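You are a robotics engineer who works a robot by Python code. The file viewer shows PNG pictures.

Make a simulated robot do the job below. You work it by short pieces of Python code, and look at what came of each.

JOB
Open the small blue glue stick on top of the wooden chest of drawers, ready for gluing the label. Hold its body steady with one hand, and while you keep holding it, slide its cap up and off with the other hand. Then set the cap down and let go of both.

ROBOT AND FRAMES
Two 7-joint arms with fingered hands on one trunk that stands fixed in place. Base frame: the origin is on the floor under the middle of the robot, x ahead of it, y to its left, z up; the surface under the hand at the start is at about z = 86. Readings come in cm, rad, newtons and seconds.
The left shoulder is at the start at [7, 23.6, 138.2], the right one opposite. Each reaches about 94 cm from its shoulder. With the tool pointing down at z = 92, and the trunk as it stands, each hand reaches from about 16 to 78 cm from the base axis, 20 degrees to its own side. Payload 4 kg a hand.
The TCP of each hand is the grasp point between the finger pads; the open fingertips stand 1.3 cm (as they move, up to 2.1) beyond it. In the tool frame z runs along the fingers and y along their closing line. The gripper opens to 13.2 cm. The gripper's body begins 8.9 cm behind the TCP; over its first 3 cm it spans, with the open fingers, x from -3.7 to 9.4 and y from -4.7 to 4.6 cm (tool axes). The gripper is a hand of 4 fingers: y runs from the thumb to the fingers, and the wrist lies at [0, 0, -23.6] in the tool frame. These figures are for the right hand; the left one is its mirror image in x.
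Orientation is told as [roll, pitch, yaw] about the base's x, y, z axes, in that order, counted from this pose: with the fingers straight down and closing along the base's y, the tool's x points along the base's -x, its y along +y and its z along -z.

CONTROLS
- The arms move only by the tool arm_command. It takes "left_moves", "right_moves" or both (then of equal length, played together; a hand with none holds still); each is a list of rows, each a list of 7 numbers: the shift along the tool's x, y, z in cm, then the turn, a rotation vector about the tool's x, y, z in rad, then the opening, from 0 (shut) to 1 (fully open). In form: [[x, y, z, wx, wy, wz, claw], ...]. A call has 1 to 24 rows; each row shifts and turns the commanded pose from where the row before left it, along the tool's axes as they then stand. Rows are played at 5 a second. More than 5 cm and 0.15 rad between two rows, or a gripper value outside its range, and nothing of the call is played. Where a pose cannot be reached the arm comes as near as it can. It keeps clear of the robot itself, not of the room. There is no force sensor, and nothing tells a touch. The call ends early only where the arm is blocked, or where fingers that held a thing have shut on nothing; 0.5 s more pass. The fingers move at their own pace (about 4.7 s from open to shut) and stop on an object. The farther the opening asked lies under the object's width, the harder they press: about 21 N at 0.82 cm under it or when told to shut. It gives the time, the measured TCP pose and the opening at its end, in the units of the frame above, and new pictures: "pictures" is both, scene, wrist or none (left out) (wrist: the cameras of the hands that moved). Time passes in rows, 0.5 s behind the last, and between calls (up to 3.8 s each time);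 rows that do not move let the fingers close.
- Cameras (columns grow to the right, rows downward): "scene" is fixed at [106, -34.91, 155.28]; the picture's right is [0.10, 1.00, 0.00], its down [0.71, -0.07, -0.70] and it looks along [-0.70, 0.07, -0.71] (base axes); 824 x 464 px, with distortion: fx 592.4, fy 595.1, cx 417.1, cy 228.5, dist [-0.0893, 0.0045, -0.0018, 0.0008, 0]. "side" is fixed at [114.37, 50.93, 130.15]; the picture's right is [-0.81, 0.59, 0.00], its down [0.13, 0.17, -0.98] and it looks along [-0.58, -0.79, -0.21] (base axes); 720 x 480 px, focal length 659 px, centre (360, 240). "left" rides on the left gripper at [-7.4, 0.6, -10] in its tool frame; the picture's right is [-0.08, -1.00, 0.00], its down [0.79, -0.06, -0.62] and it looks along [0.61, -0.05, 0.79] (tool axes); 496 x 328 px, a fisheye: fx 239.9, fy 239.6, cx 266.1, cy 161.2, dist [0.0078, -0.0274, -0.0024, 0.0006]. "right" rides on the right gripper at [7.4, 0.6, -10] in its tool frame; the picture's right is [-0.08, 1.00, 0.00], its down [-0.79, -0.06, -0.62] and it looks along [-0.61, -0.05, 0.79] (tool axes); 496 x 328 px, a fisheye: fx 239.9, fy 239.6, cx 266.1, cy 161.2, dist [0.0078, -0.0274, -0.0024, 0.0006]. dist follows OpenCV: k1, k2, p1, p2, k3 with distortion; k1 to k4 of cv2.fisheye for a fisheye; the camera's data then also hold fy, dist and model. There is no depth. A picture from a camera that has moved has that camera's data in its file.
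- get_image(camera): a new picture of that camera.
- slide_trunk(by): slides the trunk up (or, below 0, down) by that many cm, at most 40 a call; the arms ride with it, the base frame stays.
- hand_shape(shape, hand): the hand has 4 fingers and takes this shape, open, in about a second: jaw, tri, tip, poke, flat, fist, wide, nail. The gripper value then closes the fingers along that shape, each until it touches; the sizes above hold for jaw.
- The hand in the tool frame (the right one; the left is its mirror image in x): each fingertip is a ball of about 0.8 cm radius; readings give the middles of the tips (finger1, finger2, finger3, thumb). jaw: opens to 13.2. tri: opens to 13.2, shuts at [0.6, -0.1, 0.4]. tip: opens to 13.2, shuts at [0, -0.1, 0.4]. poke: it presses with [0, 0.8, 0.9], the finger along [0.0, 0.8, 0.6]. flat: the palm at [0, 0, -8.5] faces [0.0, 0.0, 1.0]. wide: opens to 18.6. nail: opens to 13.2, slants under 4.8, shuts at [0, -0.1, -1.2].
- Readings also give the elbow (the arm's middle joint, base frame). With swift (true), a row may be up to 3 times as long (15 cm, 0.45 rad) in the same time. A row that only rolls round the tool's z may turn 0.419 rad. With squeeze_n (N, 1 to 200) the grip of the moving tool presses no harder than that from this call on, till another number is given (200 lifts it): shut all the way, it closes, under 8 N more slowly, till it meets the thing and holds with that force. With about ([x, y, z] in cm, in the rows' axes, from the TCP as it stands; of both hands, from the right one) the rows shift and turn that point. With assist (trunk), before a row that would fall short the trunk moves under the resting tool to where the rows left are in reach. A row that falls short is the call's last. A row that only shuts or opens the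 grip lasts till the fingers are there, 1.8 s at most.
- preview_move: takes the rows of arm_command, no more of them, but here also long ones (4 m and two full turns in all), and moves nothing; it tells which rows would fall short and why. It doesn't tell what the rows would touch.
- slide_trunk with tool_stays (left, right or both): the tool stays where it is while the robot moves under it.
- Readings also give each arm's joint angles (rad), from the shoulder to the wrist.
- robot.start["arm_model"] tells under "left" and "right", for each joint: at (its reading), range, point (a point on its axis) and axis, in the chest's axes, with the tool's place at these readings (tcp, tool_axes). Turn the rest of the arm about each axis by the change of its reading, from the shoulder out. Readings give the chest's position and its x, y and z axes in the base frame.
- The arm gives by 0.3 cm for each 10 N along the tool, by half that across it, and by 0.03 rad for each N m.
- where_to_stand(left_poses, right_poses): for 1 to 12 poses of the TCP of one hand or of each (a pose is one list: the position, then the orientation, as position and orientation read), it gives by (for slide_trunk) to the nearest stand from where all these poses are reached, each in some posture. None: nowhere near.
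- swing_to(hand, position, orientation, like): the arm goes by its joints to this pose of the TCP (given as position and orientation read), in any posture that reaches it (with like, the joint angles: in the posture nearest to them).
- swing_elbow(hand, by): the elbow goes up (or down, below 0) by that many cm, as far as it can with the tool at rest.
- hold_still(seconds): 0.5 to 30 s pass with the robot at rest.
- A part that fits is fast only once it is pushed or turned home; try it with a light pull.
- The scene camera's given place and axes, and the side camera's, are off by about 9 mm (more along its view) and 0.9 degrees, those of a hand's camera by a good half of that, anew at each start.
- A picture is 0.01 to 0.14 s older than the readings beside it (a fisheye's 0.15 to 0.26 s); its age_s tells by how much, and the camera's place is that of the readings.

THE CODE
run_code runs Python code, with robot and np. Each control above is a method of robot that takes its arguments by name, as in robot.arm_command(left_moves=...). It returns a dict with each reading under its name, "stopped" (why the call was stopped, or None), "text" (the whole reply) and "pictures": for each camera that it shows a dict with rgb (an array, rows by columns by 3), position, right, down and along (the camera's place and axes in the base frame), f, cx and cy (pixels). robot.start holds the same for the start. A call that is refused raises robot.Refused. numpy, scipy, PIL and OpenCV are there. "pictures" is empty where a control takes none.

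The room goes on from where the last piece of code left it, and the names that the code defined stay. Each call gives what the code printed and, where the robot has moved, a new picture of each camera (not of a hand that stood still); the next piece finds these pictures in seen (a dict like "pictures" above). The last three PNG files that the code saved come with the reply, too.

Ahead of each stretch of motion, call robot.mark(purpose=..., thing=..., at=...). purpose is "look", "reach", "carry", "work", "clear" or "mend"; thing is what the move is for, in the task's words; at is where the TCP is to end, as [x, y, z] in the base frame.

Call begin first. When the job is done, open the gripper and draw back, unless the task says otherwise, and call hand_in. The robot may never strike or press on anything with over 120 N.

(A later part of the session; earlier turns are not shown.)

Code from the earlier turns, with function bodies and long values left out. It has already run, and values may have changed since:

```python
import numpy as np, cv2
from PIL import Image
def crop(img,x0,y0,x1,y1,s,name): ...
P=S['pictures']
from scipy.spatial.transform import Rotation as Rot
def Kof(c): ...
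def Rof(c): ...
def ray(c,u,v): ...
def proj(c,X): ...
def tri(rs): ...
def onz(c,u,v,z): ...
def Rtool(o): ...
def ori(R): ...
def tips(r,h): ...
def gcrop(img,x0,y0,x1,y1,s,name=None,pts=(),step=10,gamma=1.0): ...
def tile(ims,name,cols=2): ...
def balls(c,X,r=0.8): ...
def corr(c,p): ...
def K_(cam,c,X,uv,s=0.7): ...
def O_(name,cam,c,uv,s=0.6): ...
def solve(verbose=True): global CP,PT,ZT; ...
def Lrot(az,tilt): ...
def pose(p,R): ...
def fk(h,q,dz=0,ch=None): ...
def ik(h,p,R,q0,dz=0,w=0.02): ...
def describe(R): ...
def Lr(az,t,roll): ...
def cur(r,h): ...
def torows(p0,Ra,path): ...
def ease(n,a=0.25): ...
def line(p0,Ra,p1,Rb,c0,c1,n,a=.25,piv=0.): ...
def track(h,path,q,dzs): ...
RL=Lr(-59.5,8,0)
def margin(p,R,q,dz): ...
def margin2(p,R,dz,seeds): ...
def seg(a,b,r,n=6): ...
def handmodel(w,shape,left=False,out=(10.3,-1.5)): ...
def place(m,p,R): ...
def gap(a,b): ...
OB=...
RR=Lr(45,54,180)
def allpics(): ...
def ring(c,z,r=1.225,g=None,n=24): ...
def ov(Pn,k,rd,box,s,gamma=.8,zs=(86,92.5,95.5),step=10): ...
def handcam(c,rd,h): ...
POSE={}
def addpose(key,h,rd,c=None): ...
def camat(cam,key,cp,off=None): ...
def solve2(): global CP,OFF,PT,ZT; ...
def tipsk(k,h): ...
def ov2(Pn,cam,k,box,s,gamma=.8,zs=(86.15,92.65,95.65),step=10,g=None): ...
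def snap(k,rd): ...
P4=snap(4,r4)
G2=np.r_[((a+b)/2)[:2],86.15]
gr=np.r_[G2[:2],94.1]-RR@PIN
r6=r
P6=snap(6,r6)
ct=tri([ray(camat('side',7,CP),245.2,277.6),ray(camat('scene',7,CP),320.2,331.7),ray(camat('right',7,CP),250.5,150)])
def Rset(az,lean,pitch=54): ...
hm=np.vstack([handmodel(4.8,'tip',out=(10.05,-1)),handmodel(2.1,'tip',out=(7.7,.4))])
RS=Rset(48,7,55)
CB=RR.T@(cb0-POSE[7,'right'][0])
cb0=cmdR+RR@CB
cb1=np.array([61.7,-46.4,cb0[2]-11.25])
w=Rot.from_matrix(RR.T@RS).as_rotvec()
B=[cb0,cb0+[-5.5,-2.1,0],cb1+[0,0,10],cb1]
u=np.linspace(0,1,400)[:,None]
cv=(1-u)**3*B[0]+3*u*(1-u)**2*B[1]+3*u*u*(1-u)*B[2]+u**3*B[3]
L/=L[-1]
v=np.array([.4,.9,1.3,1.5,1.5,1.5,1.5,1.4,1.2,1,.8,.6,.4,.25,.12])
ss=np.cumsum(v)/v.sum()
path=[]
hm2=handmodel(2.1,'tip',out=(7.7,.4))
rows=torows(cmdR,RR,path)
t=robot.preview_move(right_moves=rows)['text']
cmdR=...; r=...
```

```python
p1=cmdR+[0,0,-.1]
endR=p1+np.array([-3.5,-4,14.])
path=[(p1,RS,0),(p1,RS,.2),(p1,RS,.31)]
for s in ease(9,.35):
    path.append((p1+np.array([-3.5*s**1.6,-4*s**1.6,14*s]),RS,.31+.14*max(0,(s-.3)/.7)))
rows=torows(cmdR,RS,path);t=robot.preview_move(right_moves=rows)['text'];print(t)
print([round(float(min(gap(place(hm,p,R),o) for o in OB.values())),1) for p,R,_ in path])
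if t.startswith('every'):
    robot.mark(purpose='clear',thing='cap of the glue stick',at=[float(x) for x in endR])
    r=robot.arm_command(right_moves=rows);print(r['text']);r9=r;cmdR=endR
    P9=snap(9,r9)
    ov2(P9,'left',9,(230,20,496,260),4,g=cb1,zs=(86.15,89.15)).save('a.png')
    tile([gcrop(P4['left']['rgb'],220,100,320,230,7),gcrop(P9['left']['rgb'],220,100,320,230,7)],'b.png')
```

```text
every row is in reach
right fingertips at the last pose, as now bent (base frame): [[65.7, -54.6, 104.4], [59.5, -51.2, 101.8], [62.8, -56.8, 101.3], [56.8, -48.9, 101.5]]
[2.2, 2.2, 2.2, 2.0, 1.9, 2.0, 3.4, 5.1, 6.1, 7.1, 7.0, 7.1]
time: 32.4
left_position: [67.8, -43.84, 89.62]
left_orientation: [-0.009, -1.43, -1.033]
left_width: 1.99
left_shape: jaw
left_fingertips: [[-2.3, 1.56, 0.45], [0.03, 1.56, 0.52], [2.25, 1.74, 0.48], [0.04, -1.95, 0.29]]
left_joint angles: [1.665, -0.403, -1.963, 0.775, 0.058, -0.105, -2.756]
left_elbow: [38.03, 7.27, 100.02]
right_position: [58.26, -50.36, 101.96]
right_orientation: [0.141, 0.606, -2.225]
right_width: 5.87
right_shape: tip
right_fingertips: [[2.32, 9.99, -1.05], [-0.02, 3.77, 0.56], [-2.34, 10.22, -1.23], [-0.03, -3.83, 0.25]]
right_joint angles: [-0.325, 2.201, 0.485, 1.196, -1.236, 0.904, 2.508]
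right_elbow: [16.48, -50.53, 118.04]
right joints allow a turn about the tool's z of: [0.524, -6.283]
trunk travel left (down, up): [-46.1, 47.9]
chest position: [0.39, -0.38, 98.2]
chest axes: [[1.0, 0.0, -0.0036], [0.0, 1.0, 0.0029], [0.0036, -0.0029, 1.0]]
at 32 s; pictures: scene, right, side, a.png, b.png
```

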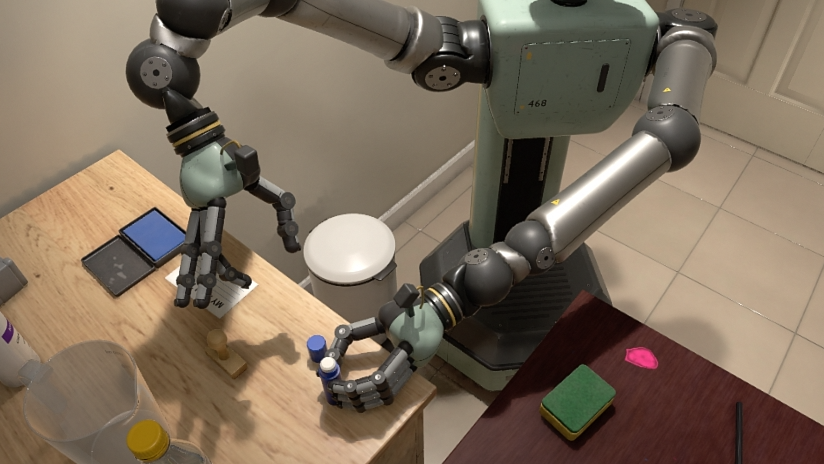

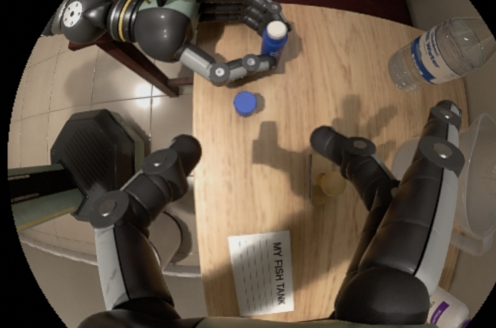

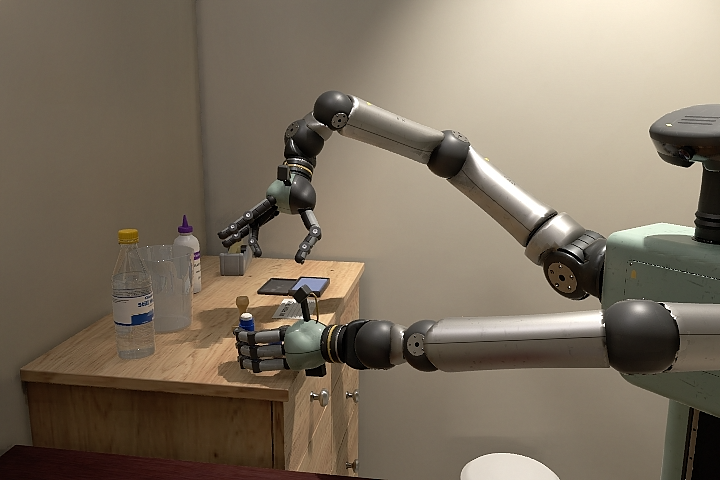

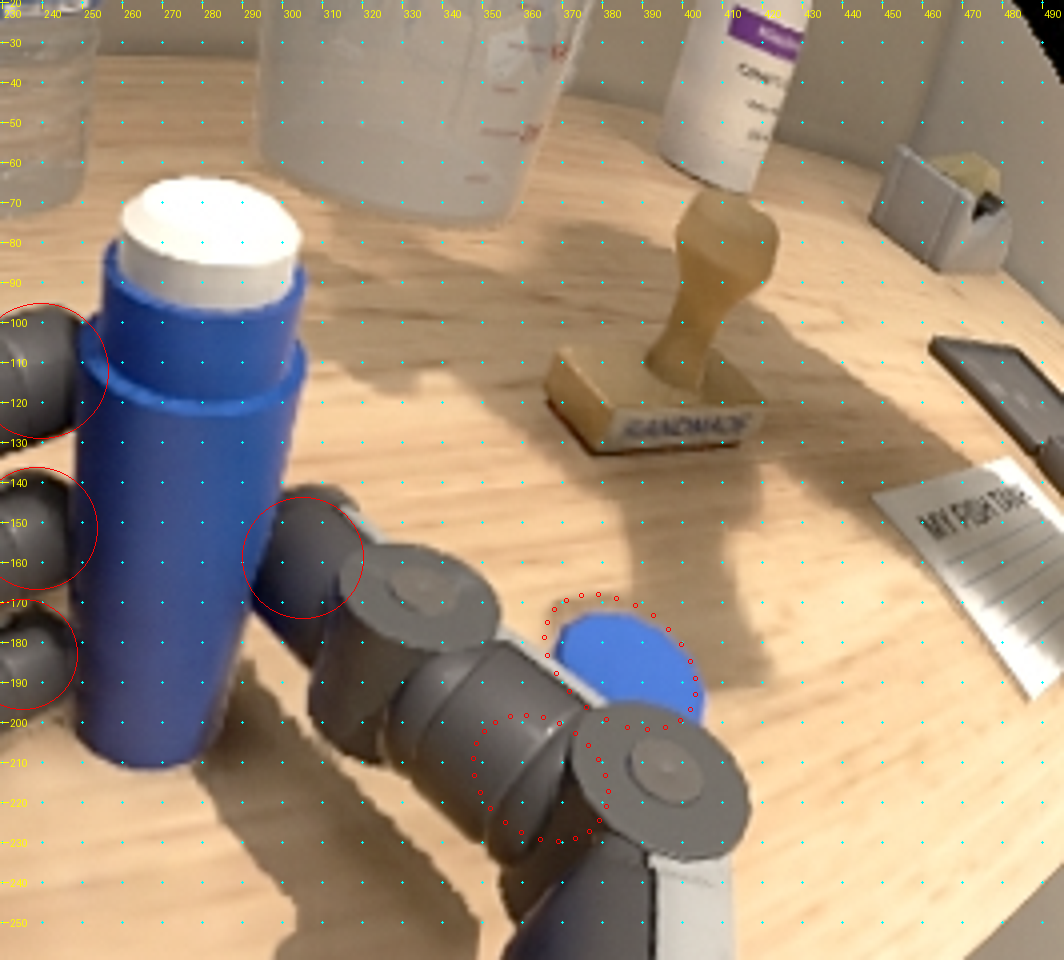

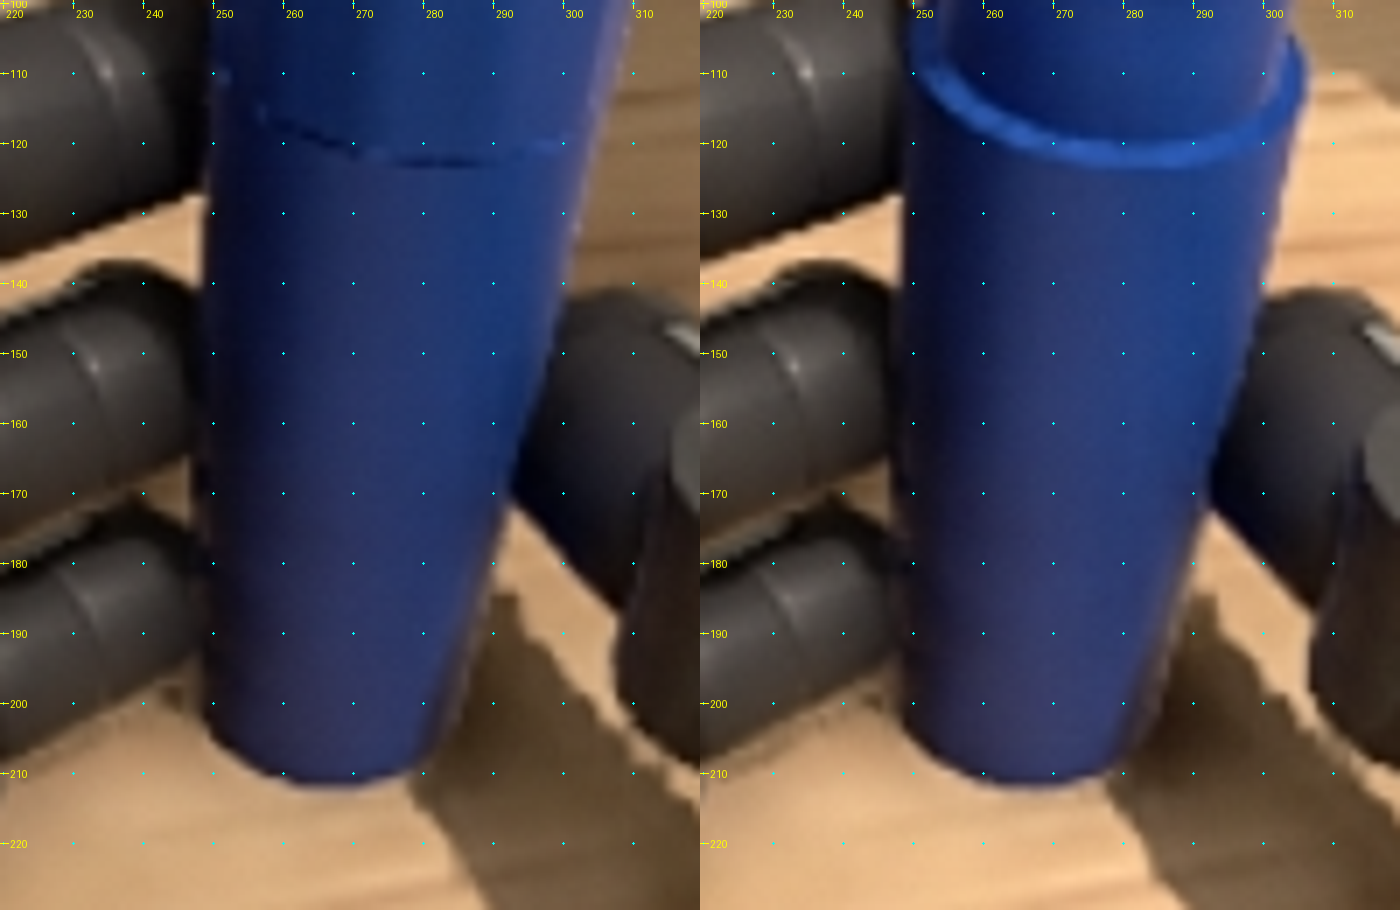

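```python
pl=POSE[9,'left'][0]
path=[(pl,RL,.2),(pl,RL,.31)]
for s in ease(11,.35):
    path.append((pl-15*s*RL[:,2]+[0,0,3*s],RL,.31+.25*max(0,(s-.35)/.65)))
rows=torows(pl,RL,path);t=robot.preview_move(left_moves=rows)['text'];print(t)
if t.startswith('every'):
    robot.mark(purpose='clear',thing='body of the glue stick',at=[float(x) for x in path[-1][0]])
    r=robot.arm_command(left_moves=rows);print(r['text']);r10=r
    P10=snap(10,r10)
    tile([gcrop(P['scene']['rgb'],0,190,450,464,3,step=50),gcrop(P10['scene']['rgb'],0,190,450,464,3,step=50)],'a.png',1)
    tile([gcrop(P['side']['rgb'],90,200,380,400,4,step=50),gcrop(P10['side']['rgb'],90,200,380,400,4,step=50)],'b.png',1)
```

```text
every row is in reach
left fingertips at the last pose, as now bent (base frame): [[62.1, -30.8, 97.0], [62.0, -30.5, 94.7], [61.9, -30.2, 92.4], [58.8, -32.1, 94.7]]
time: 36.9
left_position: [60.24, -30.88, 94.82]
left_orientation: [-0.009, -1.43, -1.033]
left_width: 7.24
left_shape: jaw
left_fingertips: [[-2.34, 4.44, 0.52], [-0.09, 4.37, 0.56], [2.25, 4.52, 0.49], [0.02, -4.59, 0.27]]
left_joint angles: [1.934, 0.061, -1.958, 1.614, 0.052, -0.419, -2.69]
left_elbow: [40.16, 22.53, 109.15]
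right_position: [58.25, -50.34, 101.96]
right_orientation: [0.141, 0.606, -2.225]
right_width: 5.91
right_shape: tip
right_fingertips: [[2.32, 9.99, -1.05], [-0.02, 3.77, 0.56], [-2.34, 10.22, -1.23], [-0.03, -3.83, 0.25]]
right_joint angles: [-0.326, 2.201, 0.485, 1.194, -1.236, 0.906, 2.506]
right_elbow: [16.57, -50.79, 117.7]
left joints allow a turn about the tool's z of: [0.873, -4.363]
trunk travel left (down, up): [-46.1, 47.9]
chest position: [0.32, -0.22, 98.1]
chest axes: [[1.0, 0.0, -0.0034], [0.0, 1.0, 0.0022], [0.0034, -0.0022, 1.0]]
at 37 s; pictures: scene, left, side, a.png, b.png
```

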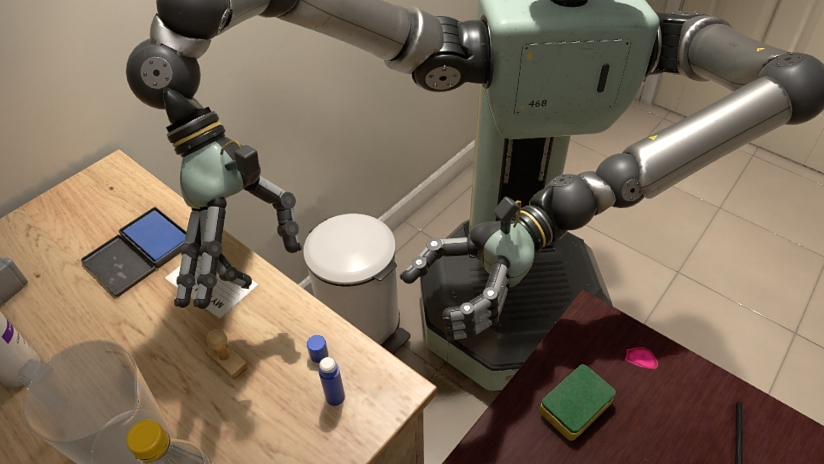

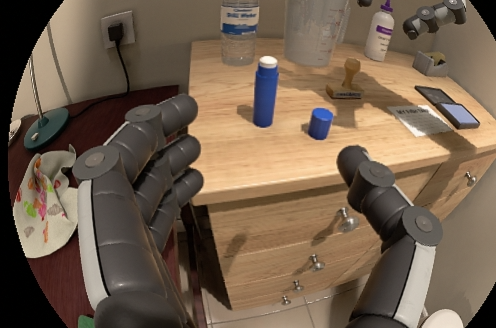

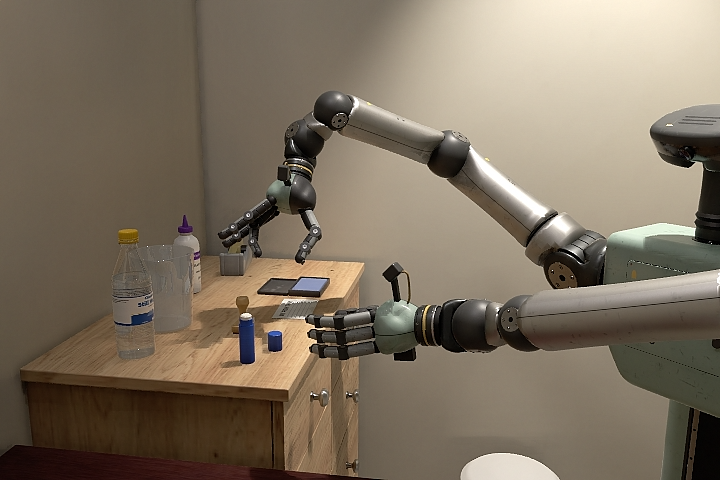

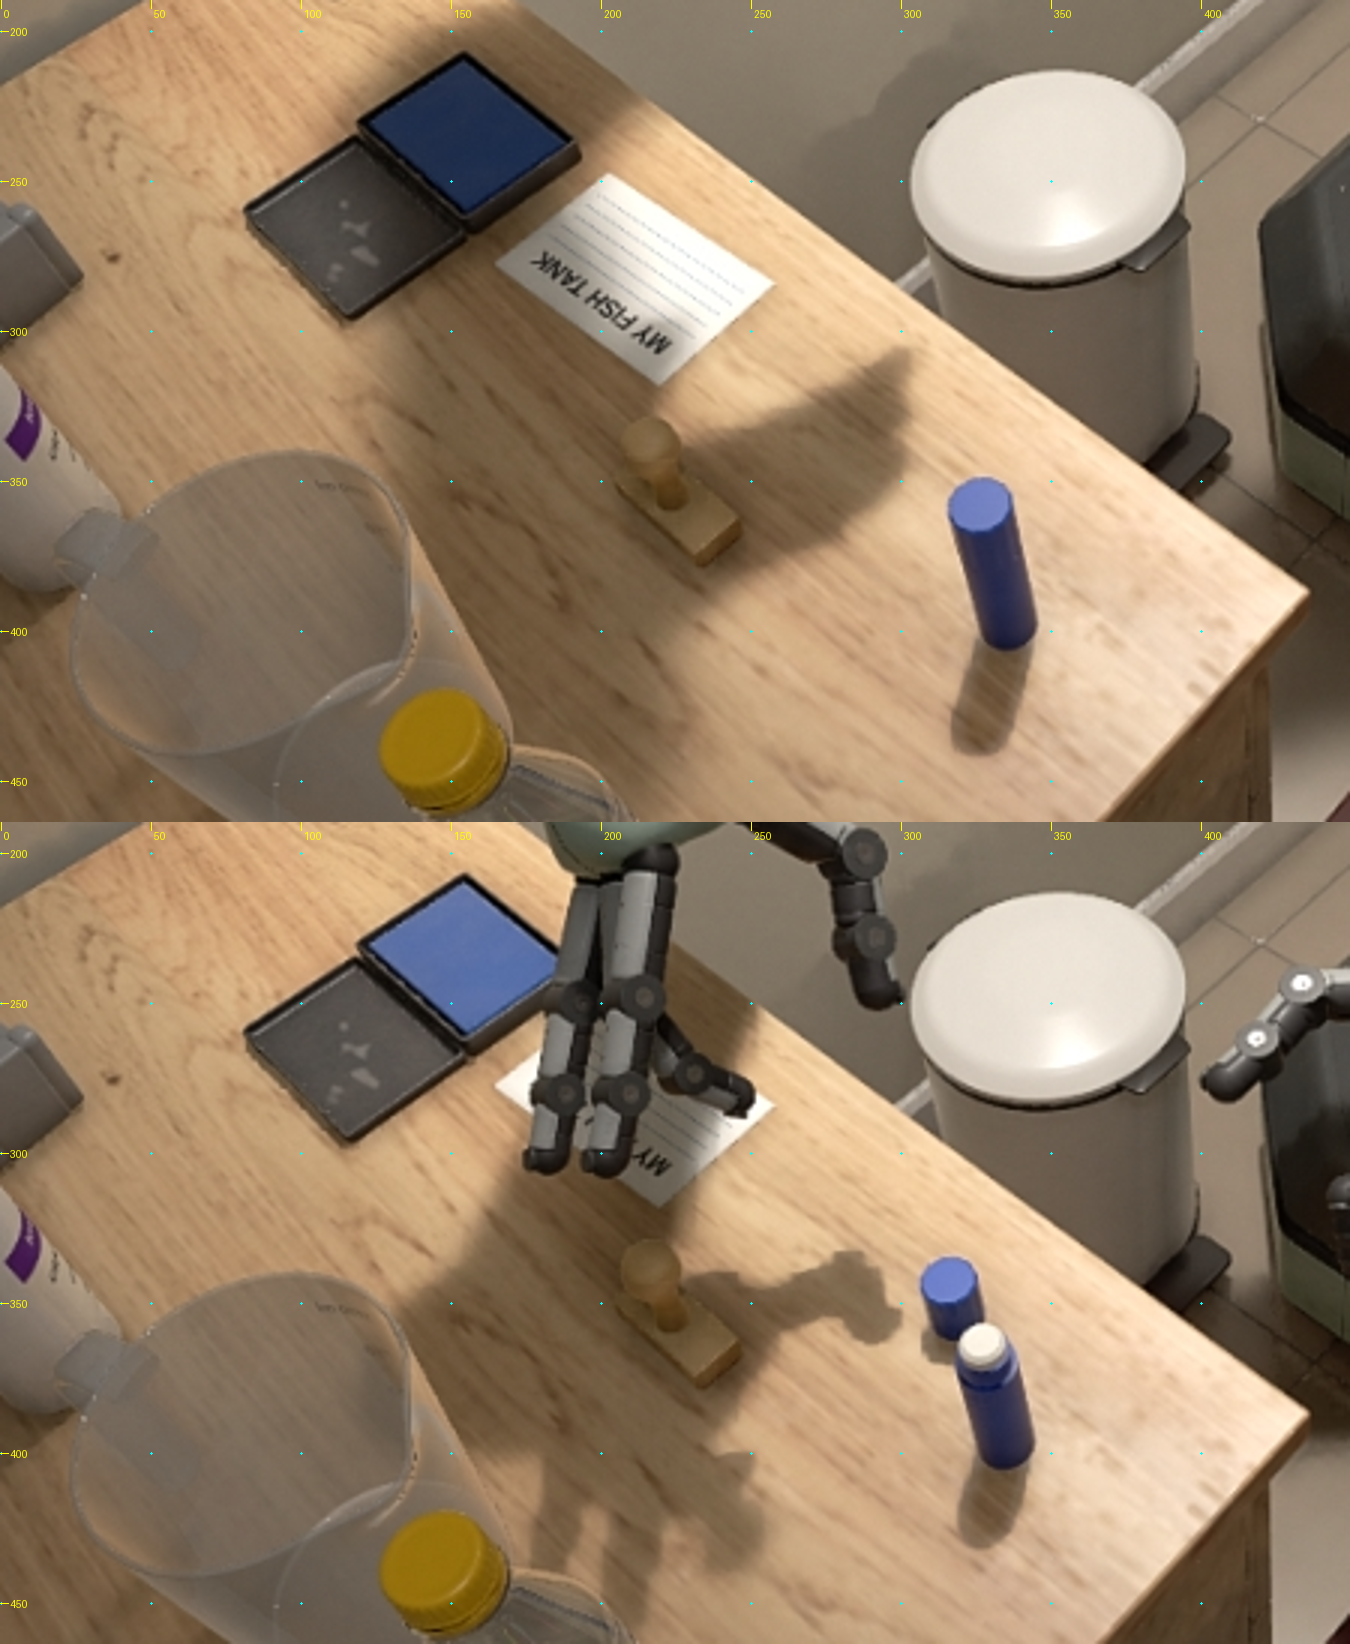

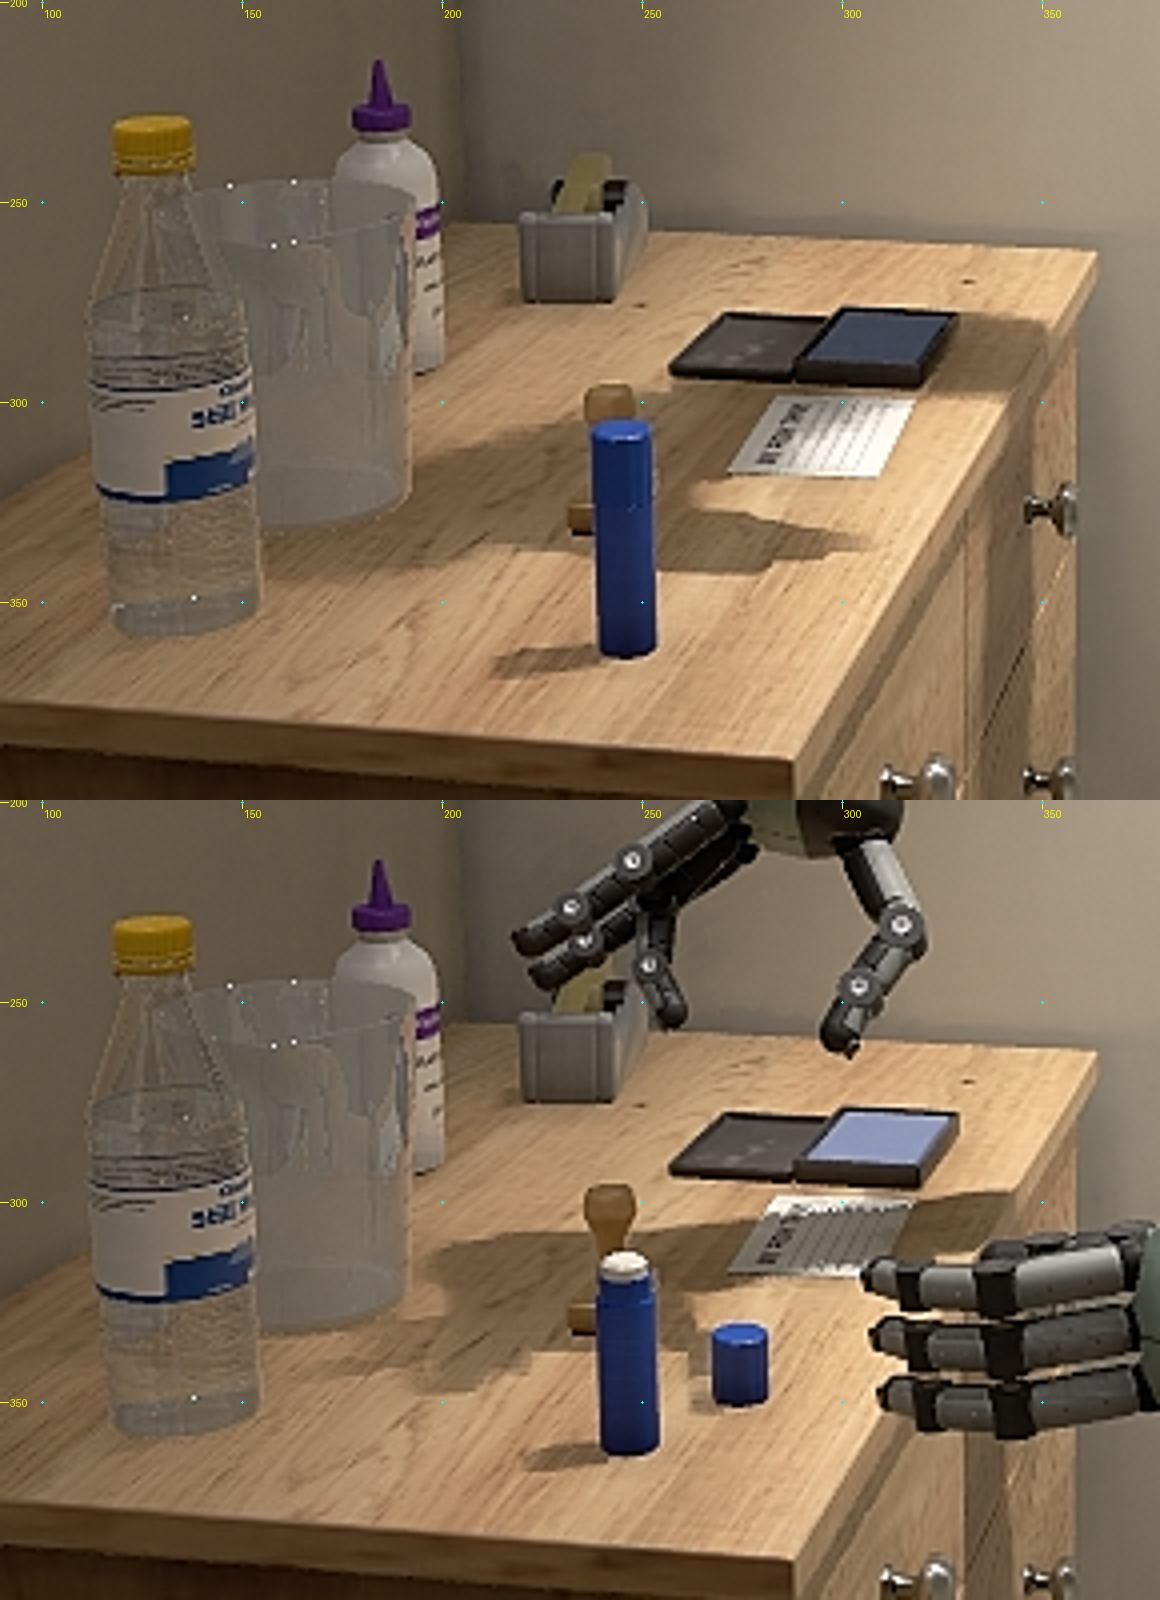

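Request:
hand_in()

```text
Handed in.
```

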